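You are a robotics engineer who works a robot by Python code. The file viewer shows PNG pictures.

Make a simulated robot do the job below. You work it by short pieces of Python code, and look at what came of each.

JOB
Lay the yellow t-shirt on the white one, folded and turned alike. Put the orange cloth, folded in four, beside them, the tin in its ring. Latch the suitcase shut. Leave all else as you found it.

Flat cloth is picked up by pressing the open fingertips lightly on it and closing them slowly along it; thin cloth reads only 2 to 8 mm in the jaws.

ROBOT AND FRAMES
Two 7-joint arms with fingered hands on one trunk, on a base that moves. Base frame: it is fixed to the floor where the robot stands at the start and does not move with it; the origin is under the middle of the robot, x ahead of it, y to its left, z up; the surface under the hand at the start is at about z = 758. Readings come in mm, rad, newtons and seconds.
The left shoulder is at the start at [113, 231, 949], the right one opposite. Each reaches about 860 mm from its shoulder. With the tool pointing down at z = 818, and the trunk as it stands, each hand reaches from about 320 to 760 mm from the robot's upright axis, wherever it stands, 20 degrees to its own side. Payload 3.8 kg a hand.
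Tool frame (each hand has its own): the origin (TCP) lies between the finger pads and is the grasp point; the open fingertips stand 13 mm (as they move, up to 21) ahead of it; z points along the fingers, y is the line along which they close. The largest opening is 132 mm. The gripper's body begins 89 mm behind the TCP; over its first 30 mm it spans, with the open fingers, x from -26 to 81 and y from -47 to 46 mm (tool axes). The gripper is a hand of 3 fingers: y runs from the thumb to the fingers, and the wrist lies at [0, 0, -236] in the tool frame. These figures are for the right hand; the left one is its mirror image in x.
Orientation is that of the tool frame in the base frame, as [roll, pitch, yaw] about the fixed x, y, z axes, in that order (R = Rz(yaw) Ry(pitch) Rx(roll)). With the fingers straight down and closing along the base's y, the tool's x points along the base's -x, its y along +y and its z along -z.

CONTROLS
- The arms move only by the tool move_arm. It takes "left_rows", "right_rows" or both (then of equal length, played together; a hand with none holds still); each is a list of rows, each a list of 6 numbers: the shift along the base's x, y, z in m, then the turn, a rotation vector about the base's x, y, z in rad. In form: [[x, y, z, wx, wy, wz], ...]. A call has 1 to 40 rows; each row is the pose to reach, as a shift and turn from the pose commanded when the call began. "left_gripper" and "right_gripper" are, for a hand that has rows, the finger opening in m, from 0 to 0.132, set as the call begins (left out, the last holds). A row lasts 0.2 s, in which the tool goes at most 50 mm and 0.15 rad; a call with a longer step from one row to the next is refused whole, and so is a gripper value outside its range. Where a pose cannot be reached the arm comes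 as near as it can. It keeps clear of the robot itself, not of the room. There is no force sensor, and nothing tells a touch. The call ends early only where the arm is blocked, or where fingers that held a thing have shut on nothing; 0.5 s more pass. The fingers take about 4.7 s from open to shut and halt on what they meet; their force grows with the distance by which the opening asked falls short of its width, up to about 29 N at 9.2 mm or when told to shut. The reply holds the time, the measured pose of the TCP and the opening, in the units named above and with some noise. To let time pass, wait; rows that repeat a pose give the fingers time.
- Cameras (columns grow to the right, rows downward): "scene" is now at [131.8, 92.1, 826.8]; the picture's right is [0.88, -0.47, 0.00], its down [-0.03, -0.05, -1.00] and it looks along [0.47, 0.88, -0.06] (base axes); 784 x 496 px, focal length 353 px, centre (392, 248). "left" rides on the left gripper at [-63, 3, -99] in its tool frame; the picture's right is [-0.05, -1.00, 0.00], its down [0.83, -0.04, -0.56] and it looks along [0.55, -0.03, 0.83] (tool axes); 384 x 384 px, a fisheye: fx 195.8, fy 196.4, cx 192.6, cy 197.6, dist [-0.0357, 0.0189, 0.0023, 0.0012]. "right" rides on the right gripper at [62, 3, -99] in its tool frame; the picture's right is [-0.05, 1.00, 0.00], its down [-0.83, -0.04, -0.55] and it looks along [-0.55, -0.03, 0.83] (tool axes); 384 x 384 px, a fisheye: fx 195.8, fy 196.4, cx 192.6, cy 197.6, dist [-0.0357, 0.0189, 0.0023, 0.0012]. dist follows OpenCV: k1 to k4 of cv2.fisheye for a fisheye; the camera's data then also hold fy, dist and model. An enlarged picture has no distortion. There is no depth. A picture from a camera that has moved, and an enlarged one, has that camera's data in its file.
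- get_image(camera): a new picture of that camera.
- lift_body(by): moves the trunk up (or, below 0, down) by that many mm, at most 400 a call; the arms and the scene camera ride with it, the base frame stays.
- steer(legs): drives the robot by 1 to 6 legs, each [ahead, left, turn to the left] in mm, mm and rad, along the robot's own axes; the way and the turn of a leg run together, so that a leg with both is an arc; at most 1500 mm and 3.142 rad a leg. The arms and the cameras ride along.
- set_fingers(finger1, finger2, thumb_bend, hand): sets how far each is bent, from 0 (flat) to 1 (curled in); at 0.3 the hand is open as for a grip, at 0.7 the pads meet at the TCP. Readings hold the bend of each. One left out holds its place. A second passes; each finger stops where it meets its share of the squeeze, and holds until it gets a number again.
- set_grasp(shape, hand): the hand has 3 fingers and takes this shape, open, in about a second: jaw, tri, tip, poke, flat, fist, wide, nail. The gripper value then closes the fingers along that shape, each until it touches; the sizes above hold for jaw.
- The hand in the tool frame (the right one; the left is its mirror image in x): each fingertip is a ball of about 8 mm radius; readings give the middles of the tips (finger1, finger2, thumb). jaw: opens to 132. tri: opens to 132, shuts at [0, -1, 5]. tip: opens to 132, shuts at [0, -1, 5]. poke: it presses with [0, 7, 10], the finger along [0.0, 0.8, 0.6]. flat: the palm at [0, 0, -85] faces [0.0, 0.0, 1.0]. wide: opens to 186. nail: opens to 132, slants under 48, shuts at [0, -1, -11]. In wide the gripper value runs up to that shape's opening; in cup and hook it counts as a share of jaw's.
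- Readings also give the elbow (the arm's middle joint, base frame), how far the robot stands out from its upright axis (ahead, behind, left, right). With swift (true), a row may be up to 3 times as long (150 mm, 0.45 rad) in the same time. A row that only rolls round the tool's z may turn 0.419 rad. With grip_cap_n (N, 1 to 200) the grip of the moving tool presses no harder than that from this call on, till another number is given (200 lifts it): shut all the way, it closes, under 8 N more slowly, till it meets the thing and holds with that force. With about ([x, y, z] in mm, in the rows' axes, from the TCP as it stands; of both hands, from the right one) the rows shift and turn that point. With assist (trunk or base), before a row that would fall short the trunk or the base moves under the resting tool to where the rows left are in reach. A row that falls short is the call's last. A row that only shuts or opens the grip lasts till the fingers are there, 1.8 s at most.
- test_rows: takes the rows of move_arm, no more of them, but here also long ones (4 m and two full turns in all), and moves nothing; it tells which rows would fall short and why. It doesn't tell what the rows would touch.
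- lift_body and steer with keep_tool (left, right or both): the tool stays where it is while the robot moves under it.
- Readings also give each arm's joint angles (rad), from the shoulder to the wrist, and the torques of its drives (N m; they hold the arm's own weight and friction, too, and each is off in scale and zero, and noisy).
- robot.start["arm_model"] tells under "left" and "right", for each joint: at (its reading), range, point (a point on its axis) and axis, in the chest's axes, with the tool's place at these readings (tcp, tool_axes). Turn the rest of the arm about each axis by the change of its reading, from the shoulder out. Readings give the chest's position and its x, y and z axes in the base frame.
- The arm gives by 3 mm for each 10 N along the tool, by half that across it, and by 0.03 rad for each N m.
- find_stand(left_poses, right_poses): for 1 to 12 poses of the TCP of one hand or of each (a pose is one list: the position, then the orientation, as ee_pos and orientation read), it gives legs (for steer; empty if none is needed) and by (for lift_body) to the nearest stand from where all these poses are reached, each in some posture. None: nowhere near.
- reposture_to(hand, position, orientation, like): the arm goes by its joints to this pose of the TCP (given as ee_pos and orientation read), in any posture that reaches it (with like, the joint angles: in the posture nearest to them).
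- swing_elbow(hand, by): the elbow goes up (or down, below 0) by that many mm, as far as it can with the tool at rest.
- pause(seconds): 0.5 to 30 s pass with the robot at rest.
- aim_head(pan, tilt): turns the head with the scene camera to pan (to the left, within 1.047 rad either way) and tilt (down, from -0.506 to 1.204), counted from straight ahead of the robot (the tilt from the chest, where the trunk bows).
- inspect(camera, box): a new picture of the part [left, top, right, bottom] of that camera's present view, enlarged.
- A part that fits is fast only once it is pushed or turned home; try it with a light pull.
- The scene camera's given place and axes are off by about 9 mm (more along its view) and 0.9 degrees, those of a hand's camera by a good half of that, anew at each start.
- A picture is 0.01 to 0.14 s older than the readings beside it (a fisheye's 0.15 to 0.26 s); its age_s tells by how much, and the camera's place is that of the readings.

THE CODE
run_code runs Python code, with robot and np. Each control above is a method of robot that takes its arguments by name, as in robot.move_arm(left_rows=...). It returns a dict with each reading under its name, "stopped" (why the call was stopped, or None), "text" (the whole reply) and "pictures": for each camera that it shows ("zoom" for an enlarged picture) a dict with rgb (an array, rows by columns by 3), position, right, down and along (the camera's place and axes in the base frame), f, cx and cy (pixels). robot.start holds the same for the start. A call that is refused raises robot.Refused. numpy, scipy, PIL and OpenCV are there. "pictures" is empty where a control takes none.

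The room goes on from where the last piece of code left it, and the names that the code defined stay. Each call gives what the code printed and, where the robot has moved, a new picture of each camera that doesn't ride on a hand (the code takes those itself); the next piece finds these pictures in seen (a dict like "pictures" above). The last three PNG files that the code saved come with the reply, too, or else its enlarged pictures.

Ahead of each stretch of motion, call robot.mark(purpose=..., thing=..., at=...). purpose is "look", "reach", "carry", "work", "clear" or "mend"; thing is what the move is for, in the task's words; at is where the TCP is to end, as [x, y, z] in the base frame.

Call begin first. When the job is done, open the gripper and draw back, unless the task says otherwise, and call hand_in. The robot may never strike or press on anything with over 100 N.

Request:
begin()

```text
The code runs in /workdir/runs/start0.
time: 0.0
left_ee_pos: [335.1, 495.2, 941.0]
left_orientation: [3.134, -0.003, 3.138]
left_grip_width: 131.9
left_shape: jaw
left_bend: [0.3, 0.3, 0.3]
left_fingertips: [[-11.9, 74.1, 4.9], [12.0, 73.6, 5.2], [0.1, -74.8, 3.0]]
left_joint angles: [2.697, 0.414, 1.393, 1.883, -2.157, -1.744, -0.29]
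left_joint torques: [15.34, -0.24, -4.12, -1.47, 0.07, 0.12, 0.09]
left_elbow: [394.2, 209.1, 1108.1]
right_ee_pos: [301.3, 27.7, 971.7]
right_orientation: [-3.133, 0.0, -3.137]
right_grip_width: 131.9
right_shape: jaw
right_bend: [0.3, 0.3, 0.3]
right_fingertips: [[12.1, 73.2, 5.0], [-11.5, 73.8, 4.9], [-0.2, -75.2, 4.0]]
right_joint angles: [2.672, 0.679, -0.993, 1.883, -0.922, 1.838, -2.74]
right_joint torques: [11.18, 3.26, 4.47, -3.03, 0.01, -0.01, -0.06]
right_elbow: [391.0, -239.9, 1114.9]
trunk travel left (down, up): [-230.0, 251.0]
robot x, y, heading: [0.4, -1.5, -0.003]
stands out: [470.0, 300.0, 580.0, 310.0]
chest position: [68.0, 0.0, 936.6]
chest axes: [[0.8046, 0.0, -0.5939], [0.0, 1.0, 0.0], [0.5939, 0.0, 0.8046]]
head pan, tilt: [1.086, 0.056]
at 0 s; pictures: scene
```

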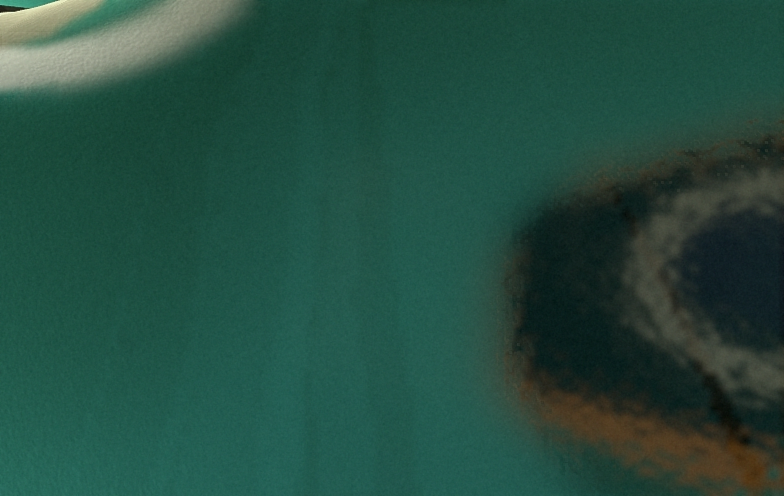

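```python
from PIL import Image
import json
for c in ['left','right']:
    r=robot.get_image(camera=c)
    p=r['pictures'][c]
    Image.fromarray(p['rgb']).resize((768,768),Image.LANCZOS).save(f'{c}.png')
    print({k:v for k,v in p.items() if k!='rgb'})
print({k:v for k,v in robot.start.items() if k not in('pictures','text')})
print({k:v for k,v in robot.start['pictures']['scene'].items() if k!='rgb'})
print([m for m in dir(robot) if not m.startswith('_')])
```

```text
{'position': array([ 398.4,  498.4, 1039.5]), 'right': array([ 0.0484, -0.9988, -0.006 ]), 'down': array([-0.8295, -0.0436,  0.5568]), 'along': array([-0.5565, -0.022 , -0.8306]), 'f': 195.8, 'cx': 192.6, 'cy': 197.6, 'fy': 196.4, 'dist': array([-0.0357,  0.0189,  0.0023,  0.0012]), 'model': 'fisheye', 'age_s': 0.25}
{'position': array([ 238.4,   32.3, 1070. ]), 'right': array([ 0.0468,  0.9989, -0.0084]), 'down': array([ 0.8304, -0.0342,  0.556 ]), 'along': array([ 0.5551, -0.0331, -0.8311]), 'f': 195.8, 'cx': 192.6, 'cy': 197.6, 'fy': 196.4, 'dist': array([-0.0357,  0.0189,  0.0023,  0.0012]), 'model': 'fisheye', 'age_s': 0.221}
{'stopped': None, 'time': 0.0, 'left_ee_pos': [335.1, 495.2, 941.0], 'left_orientation': [3.134, -0.003, 3.138], 'left_grip_width': 131.9, 'left_shape': 'jaw', 'left_bend': [0.3, 0.3, 0.3], 'left_fingertips': [[-11.9, 74.1, 4.9], [12.0, 73.6, 5.2], [0.1, -74.8, 3.0]], 'left_joint angles': [2.697, 0.414, 1.393, 1.883, -2.157, -1.744, -0.29], 'left_joint torques': [15.34, -0.24, -4.12, -1.47, 0.07, 0.12, 0.09], 'left_elbow': [394.2, 209.1, 1108.1], 'right_ee_pos': [301.3, 27.7, 971.7], 'right_orientation': [-3.133, 0.0, -3.137], 'right_grip_width': 131.9, 'right_shape': 'jaw', 'right_bend': [0.3, 0.3, 0.3], 'right_fingertips': [[12.1, 73.2, 5.0], [-11.5, 73.8, 4.9], [-0.2, -75.2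, 4.0]], 'right_joint angles': [2.672, 0.679, -0.993, 1.883, -0.922, 1.838, -2.74], 'right_joint torques': [11.18, 3.26, 4.47, -3.03, 0.01, -0.01, -0.06], 'right_elbow': [391.0, -239.9, 1114.9], 'trunk travel left (down, up)': [-230.0, 251.0], 'robot x, y, heading': [0.4, -1.5, -0.003], 'stands out': [470.0, 300.0, 580.0, 310.0], 'chest position': [68.0, 0.0, 936.6], 'chest axes': [[0.8046, 0.0, -0.5939], [0.0, 1.0, 0.0], [0.5939, 0.0, 0.8046]], 'head pan, tilt': [1.086, 0.056], 'arm_model': {'left': {'at': [2.69706, 0.41312, 1.39312, 1.88408, -2.15793, -1.74271, -0.28955], 'range': [[-1.15192, 2.96706], [-0.40143, 2.56563], [-2.56563, 2.56563], [0.03491, 2.51327], [-2.86234, 2.86234], [-2.00713, 2.00713], [-3.00197, 3.00197]], 'point': [[20.0, 173.9, 0.0], [28.8, 231.4, 37.1], [70.1, 216.2, 123.2], [160.4, 208.6, 332.0], [139.2, 302.7, 357.4], [72.6, 493.7, 353.1], [105.1, 494.1, 308.7]], 'axis': [[0.0, -0.9553, -0.2955], [-0.9028, -0.1271, 0.4108], [-0.4272, 0.1572, -0.8904], [-0.88, -0.2982, 0.3696], [0.329, -0.9441, 0.0216], [0.7727, 0.2822, 0.5686], [-0.5912, -0.0063, 0.8065]], 'slides': [False, False, False, False, False, False, False], 'tcp': [212.3, 495.2, 162.4], 'tool_axes': [[-0.8065, 0.0035, -0.5912], [-0.0009, 1.0, 0.0072], [0.5912, 0.0063, -0.8065]]}, 'right': {'at': [2.67227, 0.67823, -0.99327, 1.88269, -0.92101, 1.83783, -2.74034], 'range': [[-1.15192, 2.96706], [-0.40143, 2.56563], [-2.56563, 2.56563], [0.03491, 2.51327], [-2.86234, 2.86234], [-2.00713, 2.00713], [-3.00197, 3.00197]], 'point': [[20.0, -173.9, 0.0], [29.2, -231.5, 36.9], [69.9, -241.9, 124.0], [154.5, -239.7, 335.3], [119.4, -150.0, 361.2], [26.5, 29.7, 357.2], [59.2, 29.2, 312.9]], 'axis': [[0.0, -0.9553, 0.2955], [0.8919, -0.1337, -0.4321], [0.4203, -0.1079, 0.9009], [-0.8384, -0.4259,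 0.3401], [-0.4592, 0.8881, -0.0199], [-0.741, -0.3953, -0.5428], [0.5937, -0.0082, -0.8046]], 'slides': [False, False, False, False, False, False, False], 'tcp': [166.8, 27.7, 167.0], 'tool_axes': [[-0.8047, -0.0051, -0.5937], [0.0008, 1.0, -0.0097], [0.5937, -0.0082, -0.8046]]}}}
{'position': array([131.8,  92.1, 826.8]), 'right': array([ 0.8846, -0.4663,  0.    ]), 'down': array([-0.0263, -0.0499, -0.9984]), 'along': array([ 0.4655,  0.8832, -0.0565]), 'f': 352.8, 'cx': 392.0, 'cy': 248.0, 'age_s': 0.041}
['Refused', 'start']
at 0 s; pictures: left.png, right.png
```

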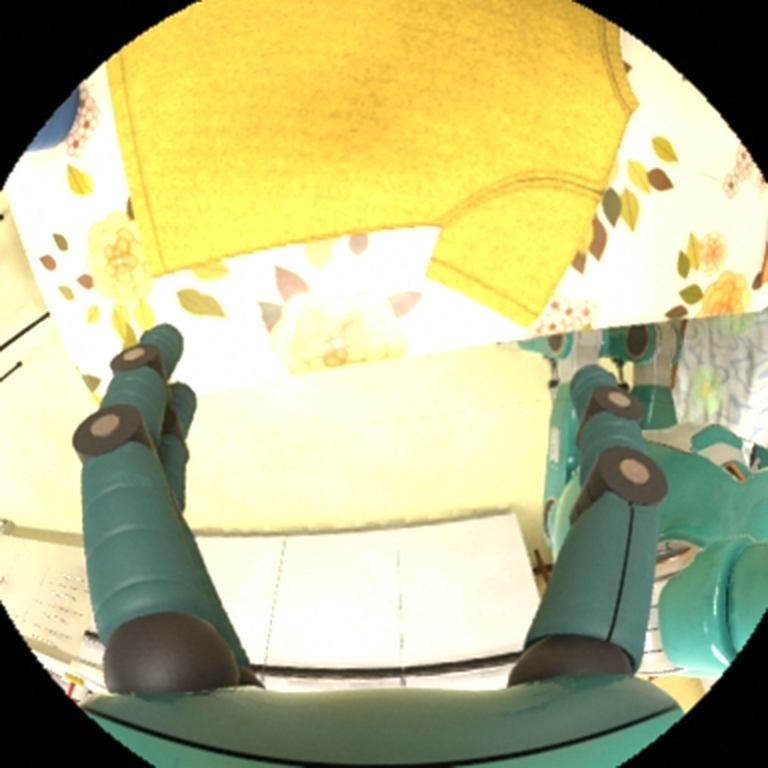

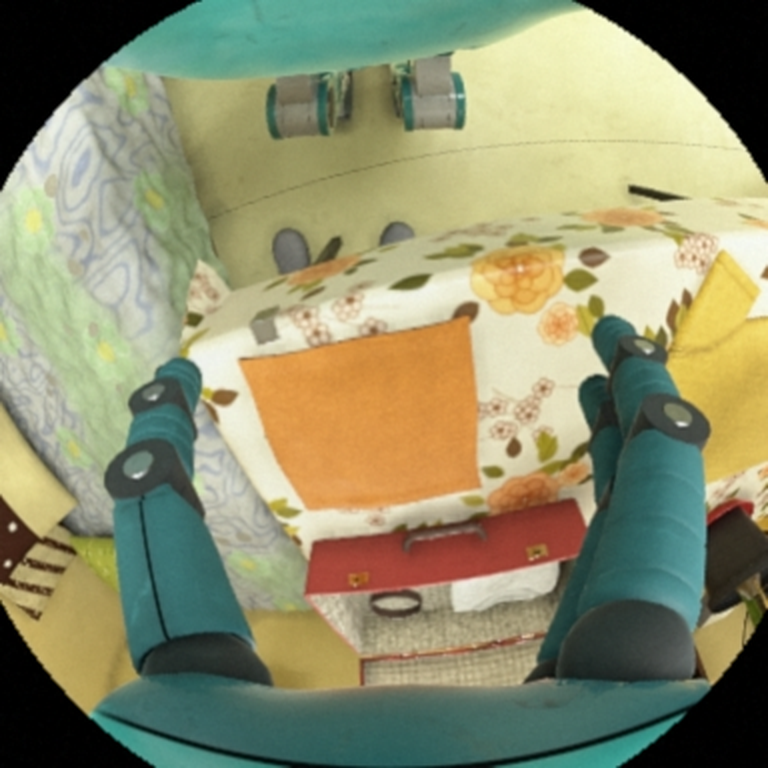

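```python
robot.mark(purpose="look",thing="table with suitcase and clothes",at=[301,28,972])
r=robot.aim_head(pan=0.2,tilt=0.3)
print(r['text'])
```

```text
time: 1.6
left_ee_pos: [335.1, 495.2, 941.0]
left_orientation: [3.134, -0.003, 3.138]
left_grip_width: 131.9
left_shape: jaw
left_bend: [0.3, 0.3, 0.3]
left_fingertips: [[-11.9, 74.1, 4.9], [12.0, 73.6, 5.2], [0.1, -74.8, 3.0]]
left_joint angles: [2.697, 0.414, 1.393, 1.883, -2.157, -1.744, -0.29]
left_joint torques: [15.54, -0.33, -4.45, -1.3, 0.05, 0.18, 0.12]
left_elbow: [394.2, 209.1, 1108.1]
right_ee_pos: [301.3, 27.7, 971.7]
right_orientation: [-3.133, 0.0, -3.137]
right_grip_width: 131.9
right_shape: jaw
right_bend: [0.3, 0.3, 0.3]
right_fingertips: [[12.1, 73.2, 5.0], [-11.5, 73.8, 4.9], [-0.2, -75.2, 4.0]]
right_joint angles: [2.672, 0.679, -0.993, 1.883, -0.922, 1.838, -2.74]
right_joint torques: [11.38, 3.16, 4.3, -2.85, 0.0, -0.02, -0.07]
right_elbow: [391.0, -239.9, 1114.9]
trunk travel left (down, up): [-230.0, 251.0]
robot x, y, heading: [0.4, -1.5, -0.003]
stands out: [470.0, 300.0, 580.0, 310.0]
chest position: [68.0, 0.0, 936.6]
chest axes: [[0.8046, 0.0, -0.5939], [0.0, 1.0, 0.0], [0.5939, 0.0, 0.8046]]
head pan, tilt: [0.202, 0.4]
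cut short: leg 1
at 2 s; pictures: scene
```

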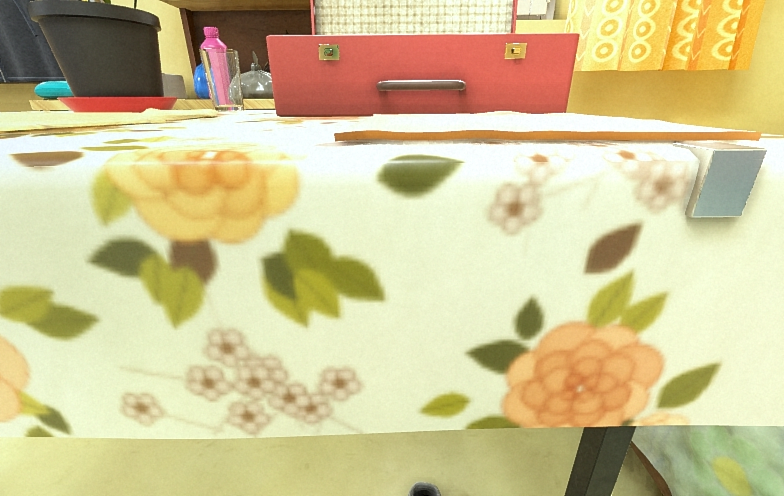

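```python
print({k:v for k,v in seen['scene'].items() if k!='rgb'})
print(r['stopped'])
import cv2
def pinfo(p): return {k:(np.round(v,4).tolist() if hasattr(v,'shape') else v) for k,v in p.items() if k!='rgb'}
r=robot.inspect(camera='right',box=[100,150,330,380]); print(r['pictures'].keys(), pinfo(r['pictures']['zoom']))
Image.fromarray(r['pictures']['zoom']['rgb']).save('z1.png')
print(r['pictures']['zoom']['rgb'].shape)
```

```text
{'position': array([185.6,  21. , 790.7]), 'right': array([ 0.2005, -0.9797,  0.    ]), 'down': array([-0.3808, -0.0779, -0.9214]), 'along': array([ 0.9027,  0.1847, -0.3887]), 'f': 352.8, 'cx': 392.0, 'cy': 248.0, 'age_s': 0.029}
None
dict_keys(['zoom']) {'position': [238.4, 32.3, 1070.0], 'right': [0.0468, 0.9989, -0.0085], 'down': [0.8304, -0.0341, 0.556], 'along': [0.5551, -0.033, -0.8311], 'f': 130.4, 'cx': 104.0, 'cy': 104.0, 'age_s': 0.242}
(384, 384, 3)
at 2 s; pictures: z1.png
```

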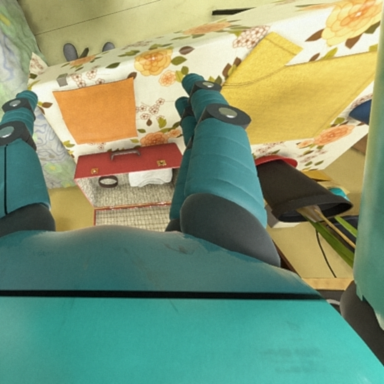

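```python
import cv2, numpy as np
from PIL import Image, ImageDraw
from scipy.spatial.transform import Rotation as Rot
def proj(p,P):
    P=np.asarray(P,float); d=P-np.asarray(p['position'])
    x=d@np.asarray(p['right']); y=d@np.asarray(p['down']); z=d@np.asarray(p['along'])
    if p.get('model')=='fisheye':
        rr=np.hypot(x,y)+1e-9; th=np.arctan2(rr,z); k=p['dist']
        td=th*(1+k[0]*th**2+k[1]*th**4+k[2]*th**6+k[3]*th**8)
        u=p['cx']+p['f']*td*x/rr; v=p['cy']+p.get('fy',p['f'])*td*y/rr
        bad=th>1.5
    else:
        u=p['cx']+p['f']*x/z; v=p['cy']+p['f']*y/z; bad=z<=0
    return np.stack([np.where(bad,-1e4,u),np.where(bad,-1e4,v)],-1)
def ray(p,u,v):
    if p.get('model')=='fisheye':
        a=(u-p['cx'])/p['f']; b=(v-p['cy'])/p.get('fy',p['f']); td=np.hypot(a,b)+1e-12; k=p['dist']; th=td
        for i in range(30): th=td/(1+k[0]*th**2+k[1]*th**4+k[2]*th**6+k[3]*th**8)
        d=np.array([np.sin(th)*a/td,np.sin(th)*b/td,np.cos(th)])
    else:
        d=np.array([(u-p['cx'])/p['f'],(v-p['cy'])/p['f'],1.]); d/=np.linalg.norm(d)
    return d[0]*np.asarray(p['right'])+d[1]*np.asarray(p['down'])+d[2]*np.asarray(p['along'])
def hit(p,u,v,z=758):
    d=ray(p,u,v); o=np.asarray(p['position']); return o+d*(z-o[2])/d[2]
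def tri(obs):
    A=np.zeros((3,3));b=np.zeros(3)
    for p,u,v in obs:
        d=ray(p,u,v); M=np.eye(3)-np.outer(d,d); A+=M; b+=M@np.asarray(p['position'])
    X=np.linalg.solve(A,b)
    res=[np.linalg.norm(np.cross(ray(p,u,v),X-np.asarray(p['position']))) for p,u,v in obs]
    return X,np.round(res,1)
def ortho(p,x0,x1,y0,y1,z=758,s=1.0,grid=50,fn=None):
    # picture: up=+x, left=+y
    xs=x1-np.arange(int((x1-x0)*s))/s; ys=y1-np.arange(int((y1-y0)*s))/s
    X,Y=np.meshgrid(xs,ys,indexing='ij'); P=np.stack([X,Y,np.full_like(X,z)],-1)
    uv=proj(p,P).astype(np.float32)
    im=cv2.remap(p['rgb'],uv[...,0],uv[...,1],cv2.INTER_CUBIC)
    im=Image.fromarray(im)
    if grid:
        d=ImageDraw.Draw(im,'RGBA')
        for x in range(int(np.ceil(x0/grid))*grid,int(x1)+1,grid):
            d.line([(0,(x1-x)*s),(im.width,(x1-x)*s)],fill=(0,0,255,60)); d.text((2,(x1-x)*s-11),str(x),fill=(0,0,200,255))
        for y in range(int(np.ceil(y0/grid))*grid,int(y1)+1,grid):
            d.line([((y1-y)*s,0),((y1-y)*s,im.height)],fill=(0,0,255,60)); d.text(((y1-y)*s+2,2),str(y),fill=(0,0,200,255))
    if fn: im.save(fn)
    return im
def snap(c): return robot.get_image(camera=c)['pictures'][c]
L0=snap('left');R0=snap('right');S0=seen['scene']
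ortho(L0,150,900,-400,1000,s=0.9,fn='a.png');ortho(R0,150,1000,-400,1000,s=0.9,fn='b.png')
```

```text
at 2 s; pictures: a.png, b.png
```

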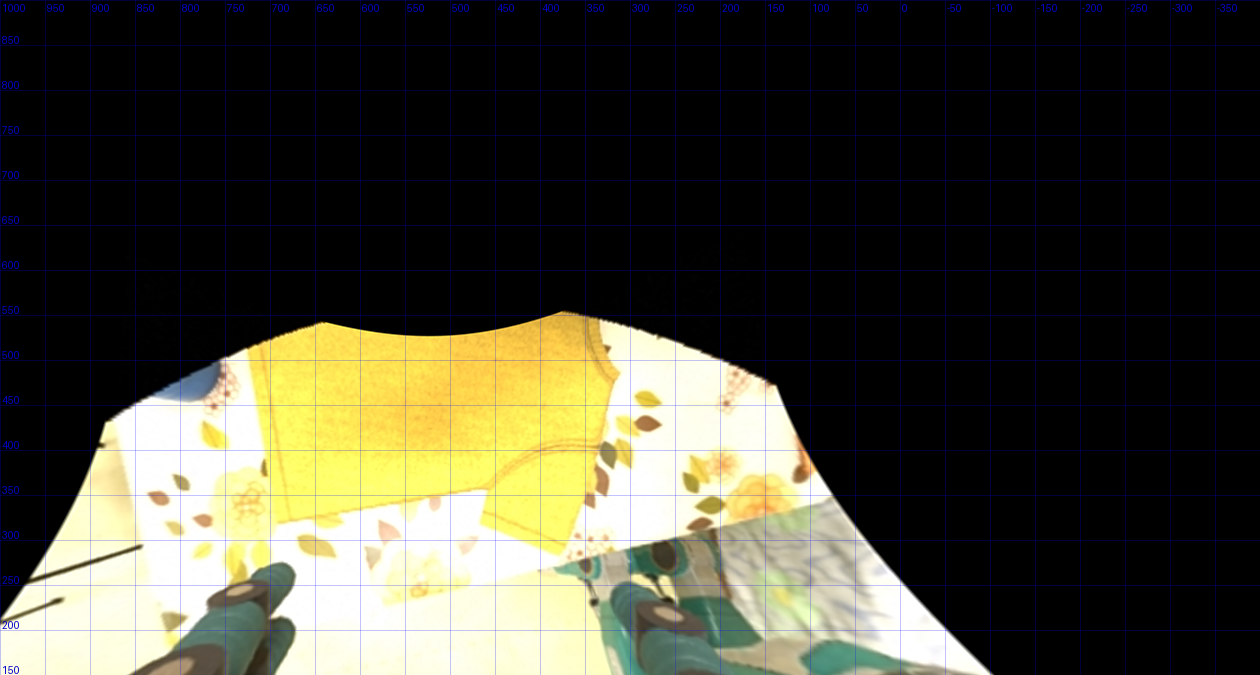

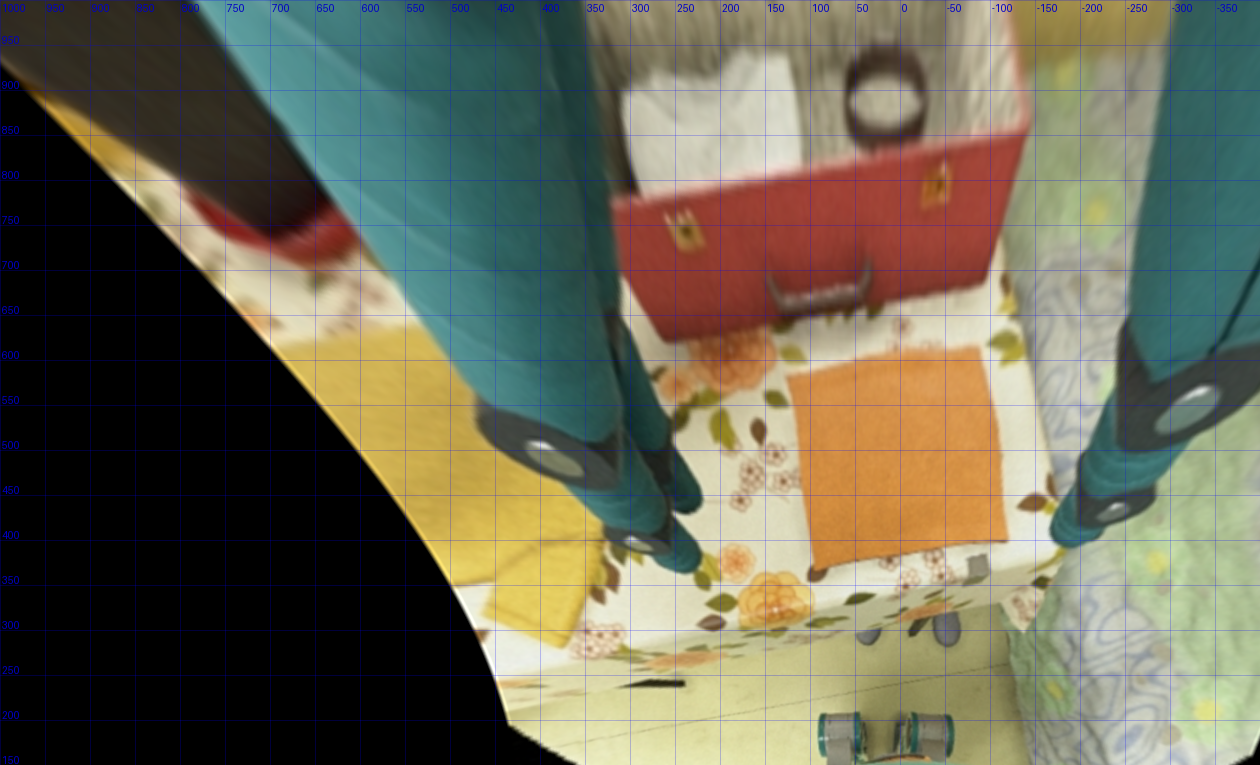

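```python
robot.mark(purpose="look",thing="table with suitcase and clothes",at=[301,28,1220])
r=robot.lift_body(by=250)
print(r['text'])
S1=snap('scene'); print(pinfo(S1))
```

```text
time: 5.4
left_ee_pos: [336.8, 495.0, 1188.8]
left_orientation: [3.14, -0.009, 3.136]
left_grip_width: 131.9
left_shape: jaw
left_bend: [0.3, 0.3, 0.3]
left_fingertips: [[-11.9, 74.1, 4.9], [12.0, 73.6, 5.2], [0.1, -74.8, 3.0]]
left_joint angles: [1.941, 0.304, 1.395, 1.658, -1.876, -2.011, -0.112]
left_joint torques: [20.51, 5.23, -5.14, 0.2, -0.07, 0.16, 0.1]
left_elbow: [336.9, 228.0, 1289.9]
right_ee_pos: [303.4, 27.7, 1219.7]
right_orientation: [-3.133, -0.005, -3.137]
right_grip_width: 131.9
right_shape: jaw
right_bend: [0.3, 0.3, 0.3]
right_fingertips: [[12.1, 73.2, 5.0], [-11.5, 73.8, 4.9], [-0.2, -75.2, 4.0]]
right_joint angles: [1.981, 0.513, -0.824, 1.677, -1.15, 2.009, -2.955]
right_joint torques: [13.33, 3.82, 4.86, -1.65, 0.11, 0.07, -0.07]
right_elbow: [327.0, -235.9, 1321.0]
trunk travel left (down, up): [-480.0, 1.0]
robot x, y, heading: [0.5, -1.5, -0.003]
stands out: [420.0, 280.0, 580.0, 310.0]
chest position: [-16.2, 0.1, 1182.7]
chest axes: [[0.9919, -0.0001, -0.1272], [0.0, 1.0, 0.0], [0.1272, 0.0, 0.9919]]
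head pan, tilt: [0.202, 0.4]
{'position': [211.2, 21.0, 1073.3], 'right': [0.2003, -0.9797, -0.0001], 'down': [-0.3814, -0.0779, -0.9211], 'along': [0.9025, 0.1846, -0.3892], 'f': 352.8, 'cx': 392.0, 'cy': 248.0, 'age_s': 0.047}
at 5 s; pictures: scene
```

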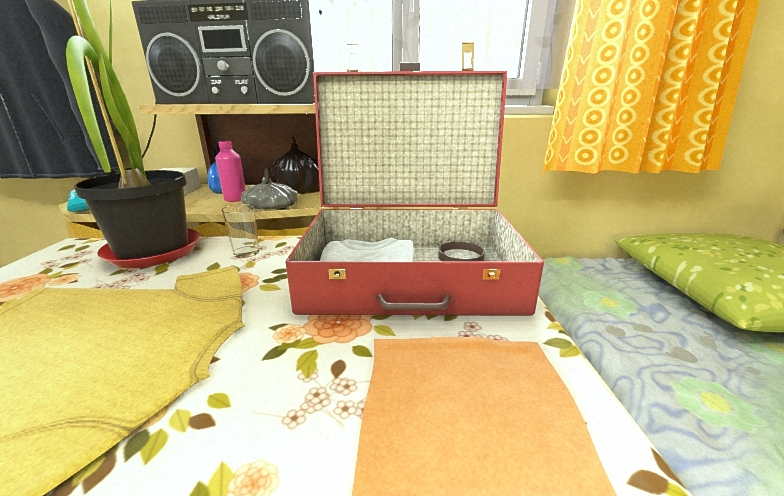

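```python
def zoom(c,box,fn=None,up=1):
    p=robot.inspect(camera=c,box=box)['pictures']['zoom']
    if fn:
        im=Image.fromarray(p['rgb'])
        if up!=1: im=im.resize((im.width*up,im.height*up),Image.LANCZOS)
        im.save(fn)
    return p
def show(p,fn,up=2):
    im=Image.fromarray(p['rgb']); im.resize((im.width*up,im.height*up),Image.LANCZOS).save(fn)
L1=snap('left');R1=snap('right')
show(L1,'a.png');show(R1,'b.png')
Z1=zoom('scene',[275,180,560,330],'c.png'); print(pinfo(Z1),Z1['rgb'].shape)
```

```text
{'position': [211.2, 21.0, 1073.3], 'right': [0.2003, -0.9797, -0.0001], 'down': [-0.3814, -0.0779, -0.9211], 'along': [0.9025, 0.1846, -0.3892], 'f': 970.4, 'cx': 321.9, 'cy': 228.7, 'age_s': 0.047} (496, 784, 3)
at 5 s; pictures: a.png, b.png, c.png
```

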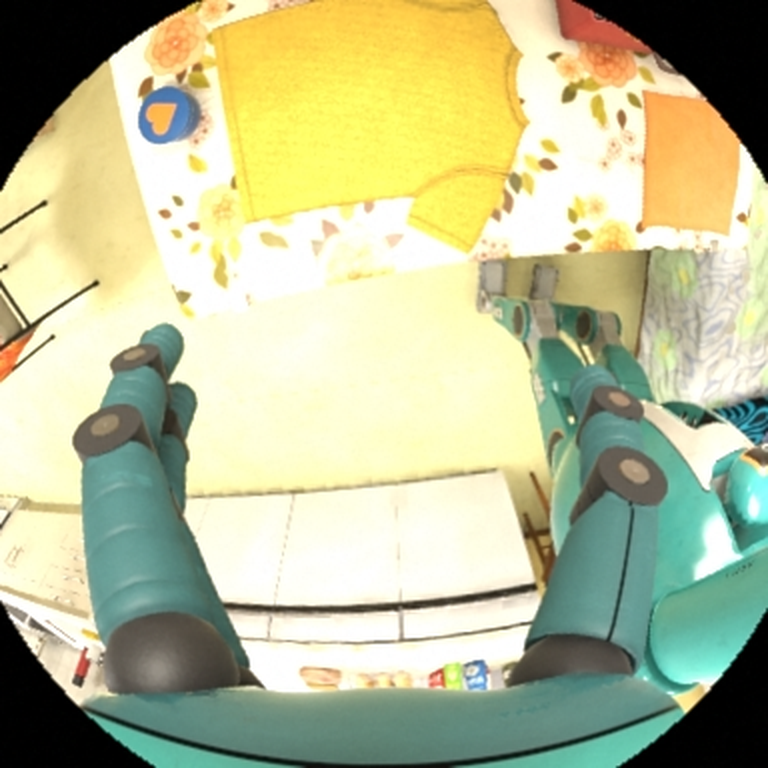

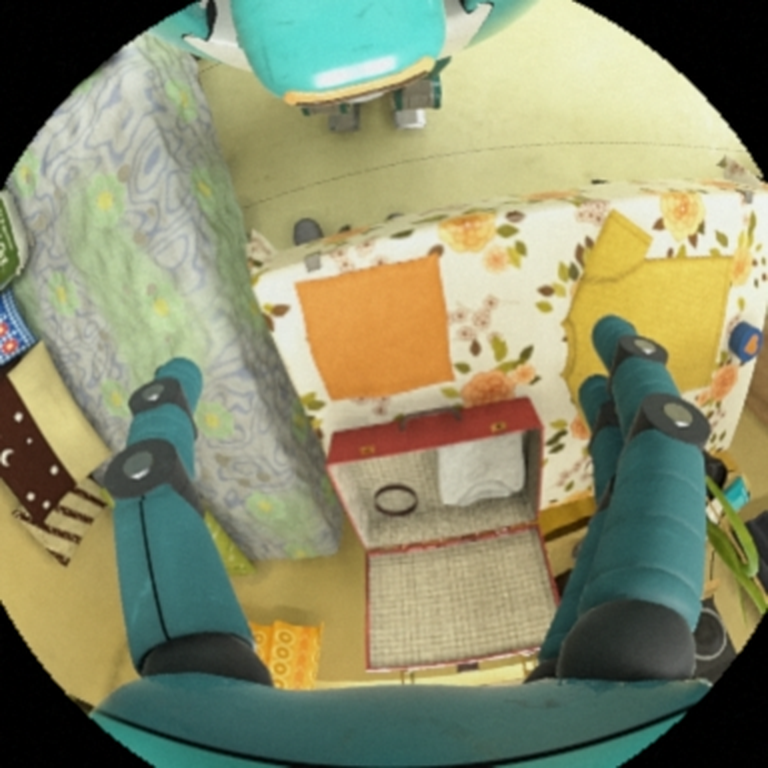

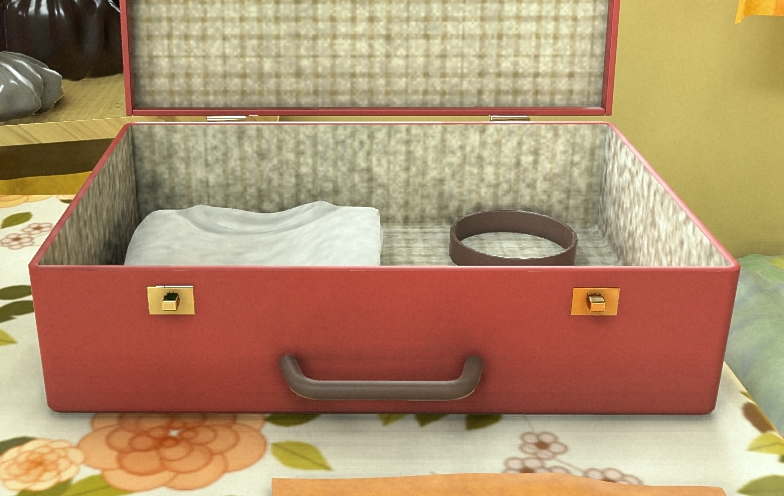

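```python
ortho(L1,150,900,-250,1000,s=1,fn='a.png');ortho(R1,200,1050,-250,1000,s=1,fn='b.png')
Z2=zoom('scene',[305,20,520,110],'c.png')
```

```text
at 5 s; pictures: a.png, b.png, c.png
```

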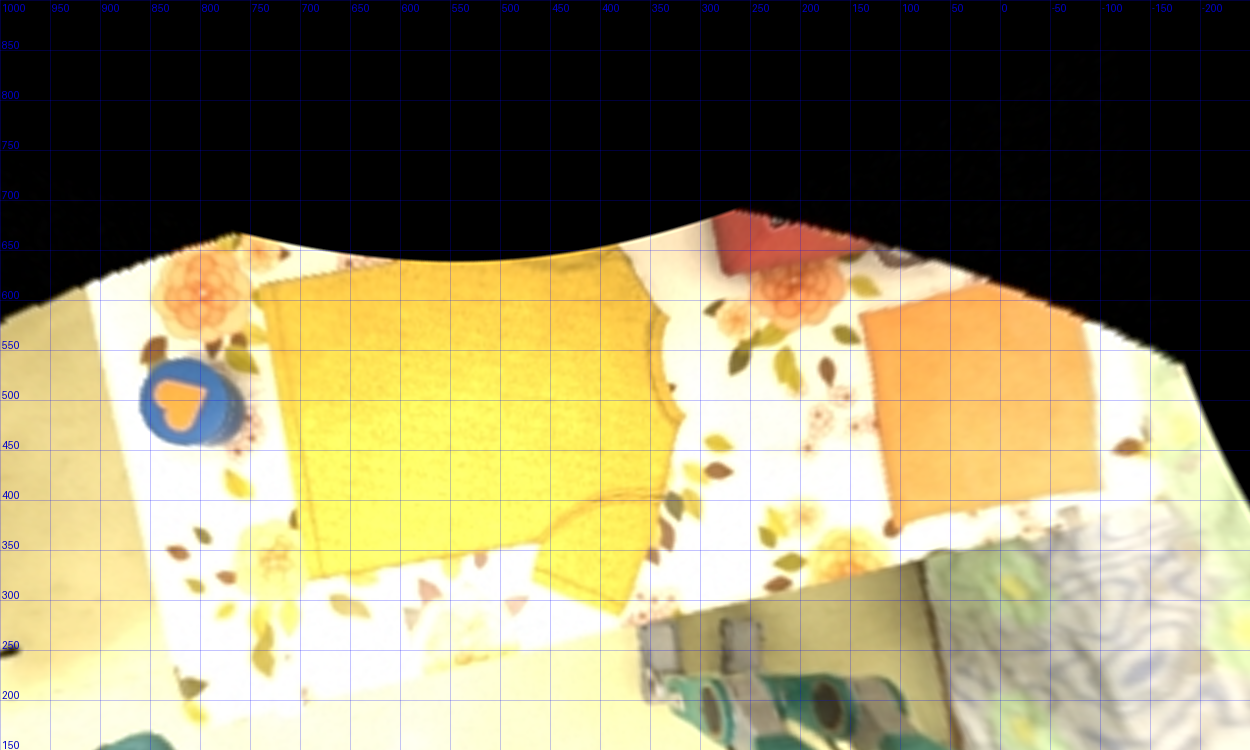

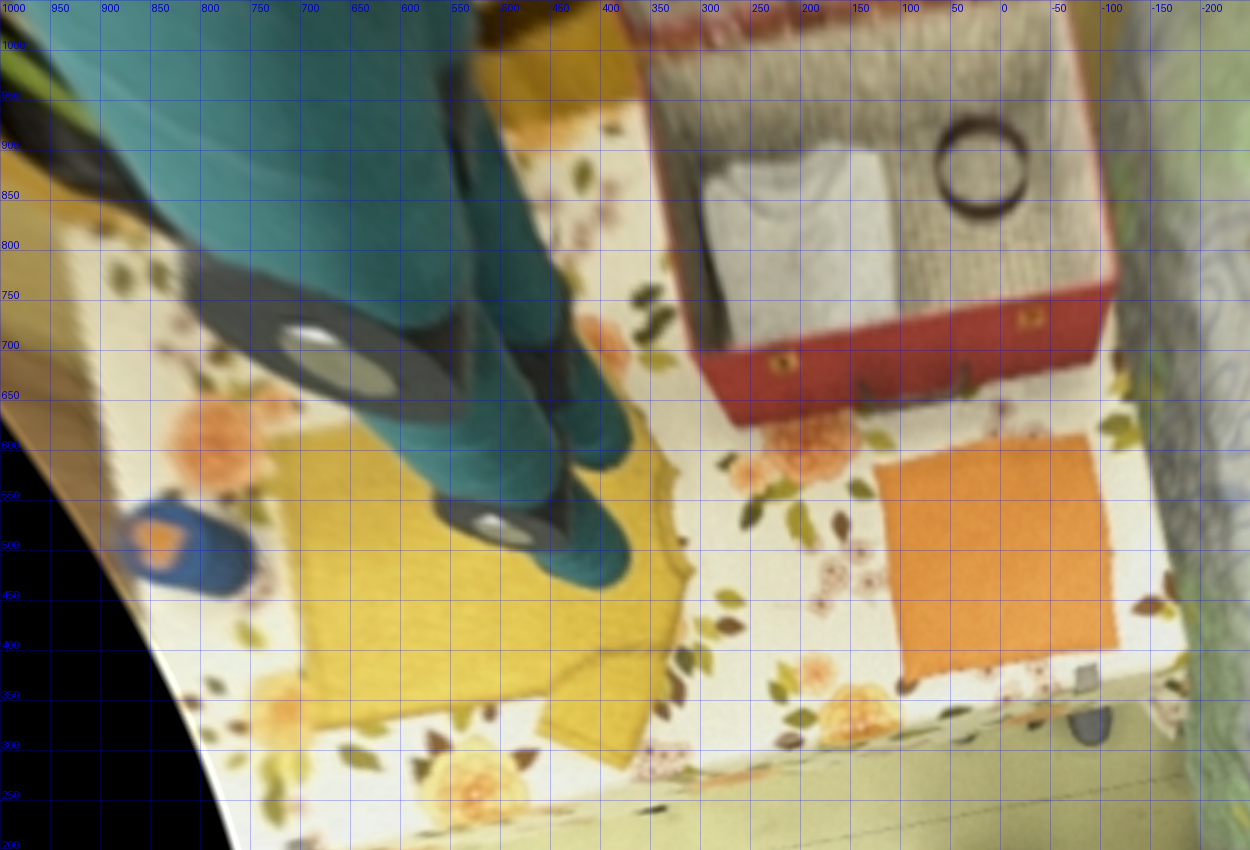

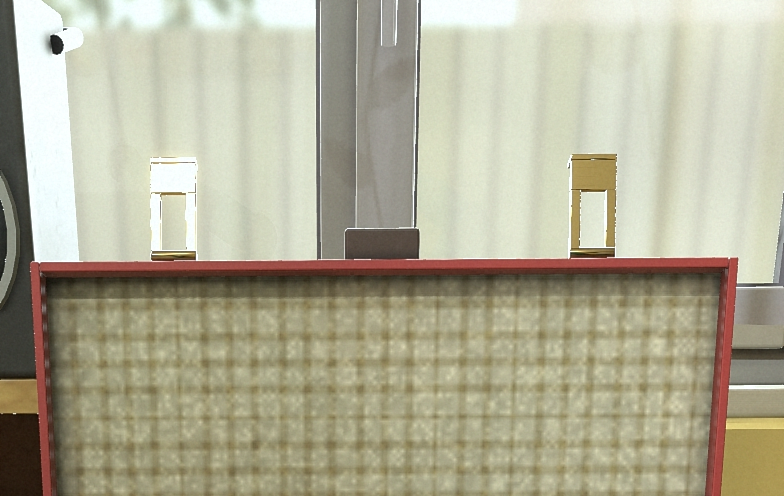

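```python
Z3=zoom('right',[200,200,280,280],'a.png',2)
Z4=zoom('left',[55,30,115,90],'b.png',2)
Z5=zoom('scene',[310,215,430,285],'c.png')
```

```text
at 5 s; pictures: a.png, b.png, c.png
```

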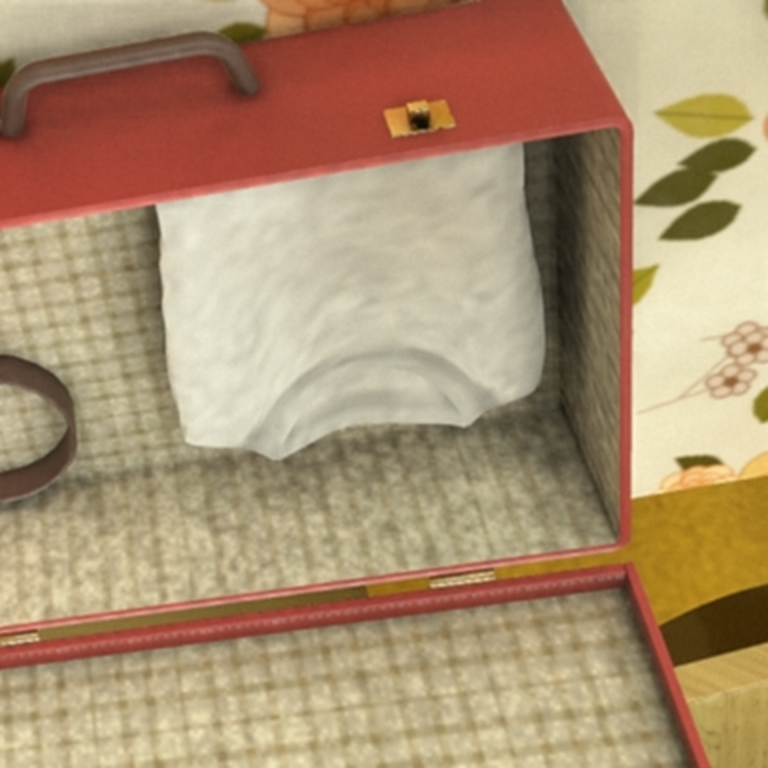

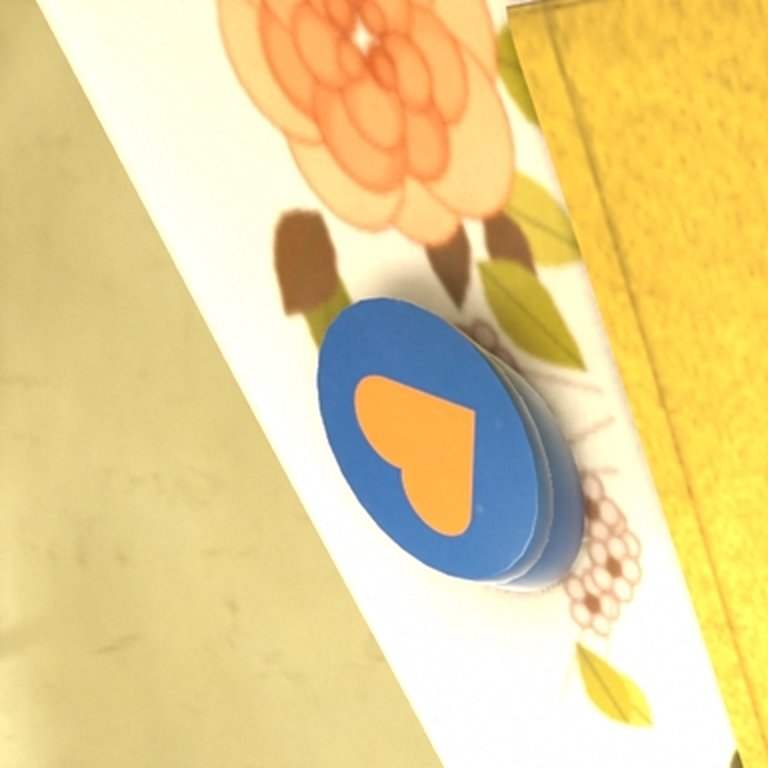

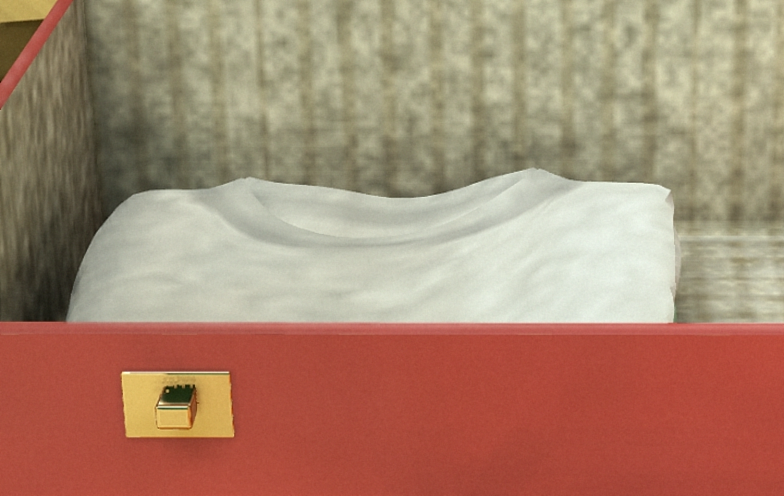

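```python
Z6=zoom('scene',[130,255,290,400],'a.png')
Z7=zoom('left',[225,10,285,80],'b.png',2)
# suitcase corners
def sc(p,u,v,s=1): return (p,u/s,v/s)
print('front top left',tri([(Z1,31,265),sc(Z3,629,122,2)]))
print('back top left',tri([(Z1,127,124),sc(Z3,627,543,2)]))
print('front top right',tri([(Z1,740,266),sc(R1,329,464,2),sc(R0,305,594,2)]))
print('back top right',tri([(Z1,612,124),sc(R1,366,548,2)]))
print('bottom',hit(Z1,49,412),hit(Z1,714,414))
print('white neckL',tri([(Z5,247,178),sc(Z3,468,427,2)]),'neckR',tri([(Z5,536,169),sc(Z3,277,459,2)]),'shR',tri([(Z5,669,187),sc(Z3,187,443,2)]))
print('staple L',tri([(Z1,170,303),sc(Z3,418,108,2)]))
print('lid corners',tri([(Z2,31,263),sc(R1,368,669,2)]),tri([(Z2,738,259),sc(R1,368,669,2)]))
ortho(S1,350,1000,-250,900,s=1,fn='c.png')
```

```text
front top left (array([607.64463721, 253.41879047, 869.60838113]), array([4.2, 4.2]))
back top left (array([841.66940202, 297.06412539, 870.52487485]), array([3.7, 3.7]))
front top right (array([664.01012219, -85.75578959, 866.8638146 ]), array([10.1,  5.2, 10.1]))
back top right (array([890.91725736, -43.10897812, 876.95061528]), array([3.5, 3.5]))
bottom [644.61618517 270.36958331 758.        ] [ 719.25171685 -105.16594514  758.        ]
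white neckL (array([823.66088545, 238.97622137, 819.64946747]), array([4.2, 4.2])) neckR (array([835.59919449, 152.41334939, 824.90095766]), array([3.7, 3.7])) shR (array([817.12063167, 109.82119888, 829.84128352]), array([3.6, 3.6]))
staple L (array([609.19176494, 182.42214735, 855.28019267]), array([4.2, 4.2]))
lid corners (array([ 465.32989639,   65.27613016, 1168.79977211]), array([98.6, 98.6])) (array([ 935.50727907,  -35.38712439, 1118.52299206]), array([4.1, 4.1]))
at 5 s; pictures: a.png, b.png, c.png
```

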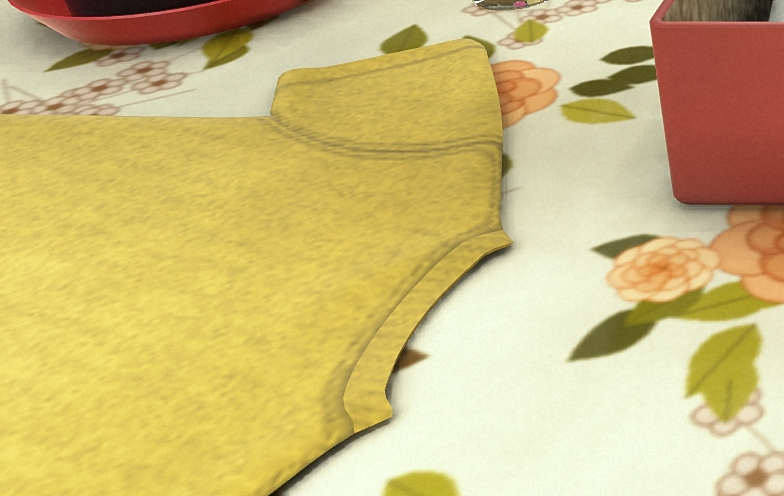

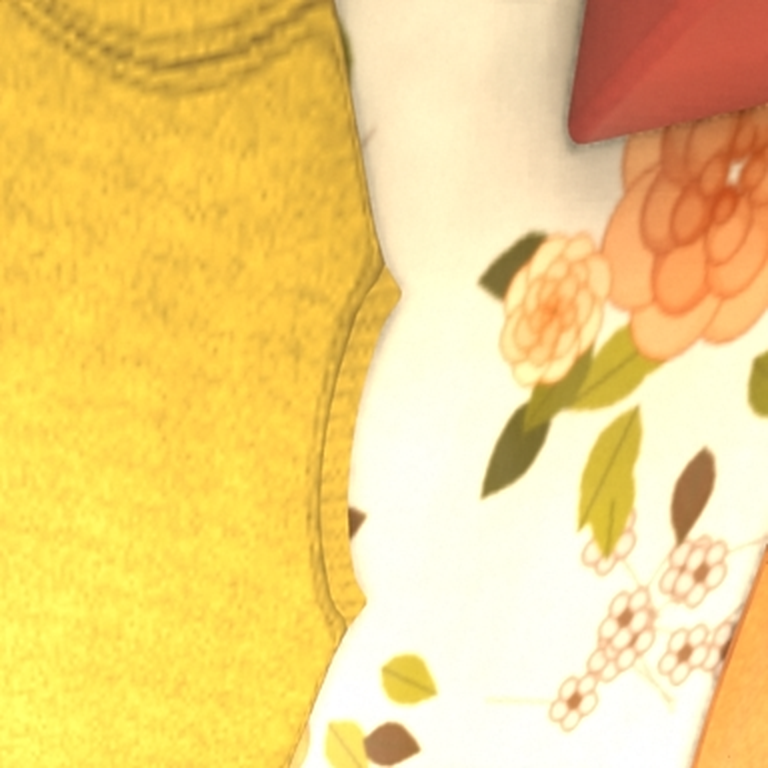

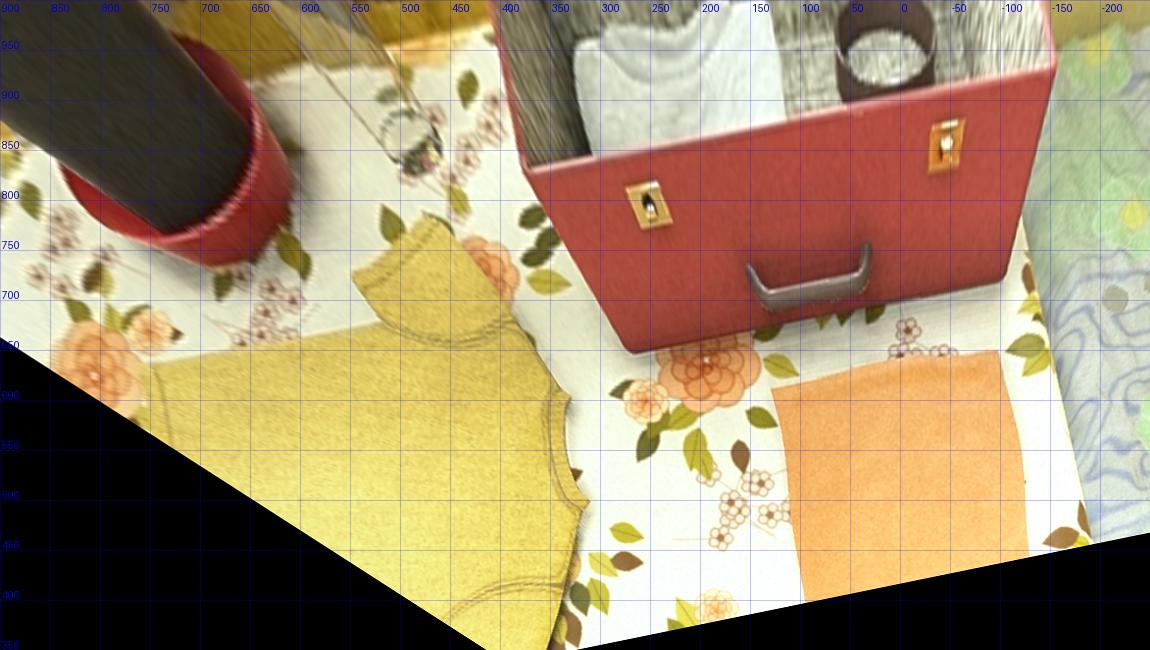

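```python
st=robot.get_image(camera='left')
print([k for k in st.keys()])
def Rm(o): return Rot.from_euler('xyz',o).as_matrix()
state=r=None
def tips_overlay(p,pos,ori,tips,fn,up=3):
    im=Image.fromarray(p['rgb']).resize((384*up,384*up),Image.LANCZOS); d=ImageDraw.Draw(im)
    for t in tips:
        P=np.array(pos)+Rm(ori)@np.array(t); v=P-p['position']; v/=np.linalg.norm(v)
        a=np.cross(v,[0,0,1.]);a/=np.linalg.norm(a);b=np.cross(v,a)
        pts=[tuple((proj(p,P+8*(np.cos(w)*a+np.sin(w)*b))+0.5)*up) for w in np.linspace(0,6.283,30)]
        d.line(pts,fill=(255,0,0),width=1)
    im=im.crop((0,130*up,384*up,260*up)); im.save(fn)
s0=robot.start
tips_overlay(L0,s0['left_ee_pos'],s0['left_orientation'],s0['left_fingertips'],'a.png',4)
tips_overlay(R0,s0['right_ee_pos'],s0['right_orientation'],s0['right_fingertips'],'b.png',4)
```

```text
['stopped', 'text', 'taken', 'pictures']
at 5 s; pictures: a.png, b.png
```

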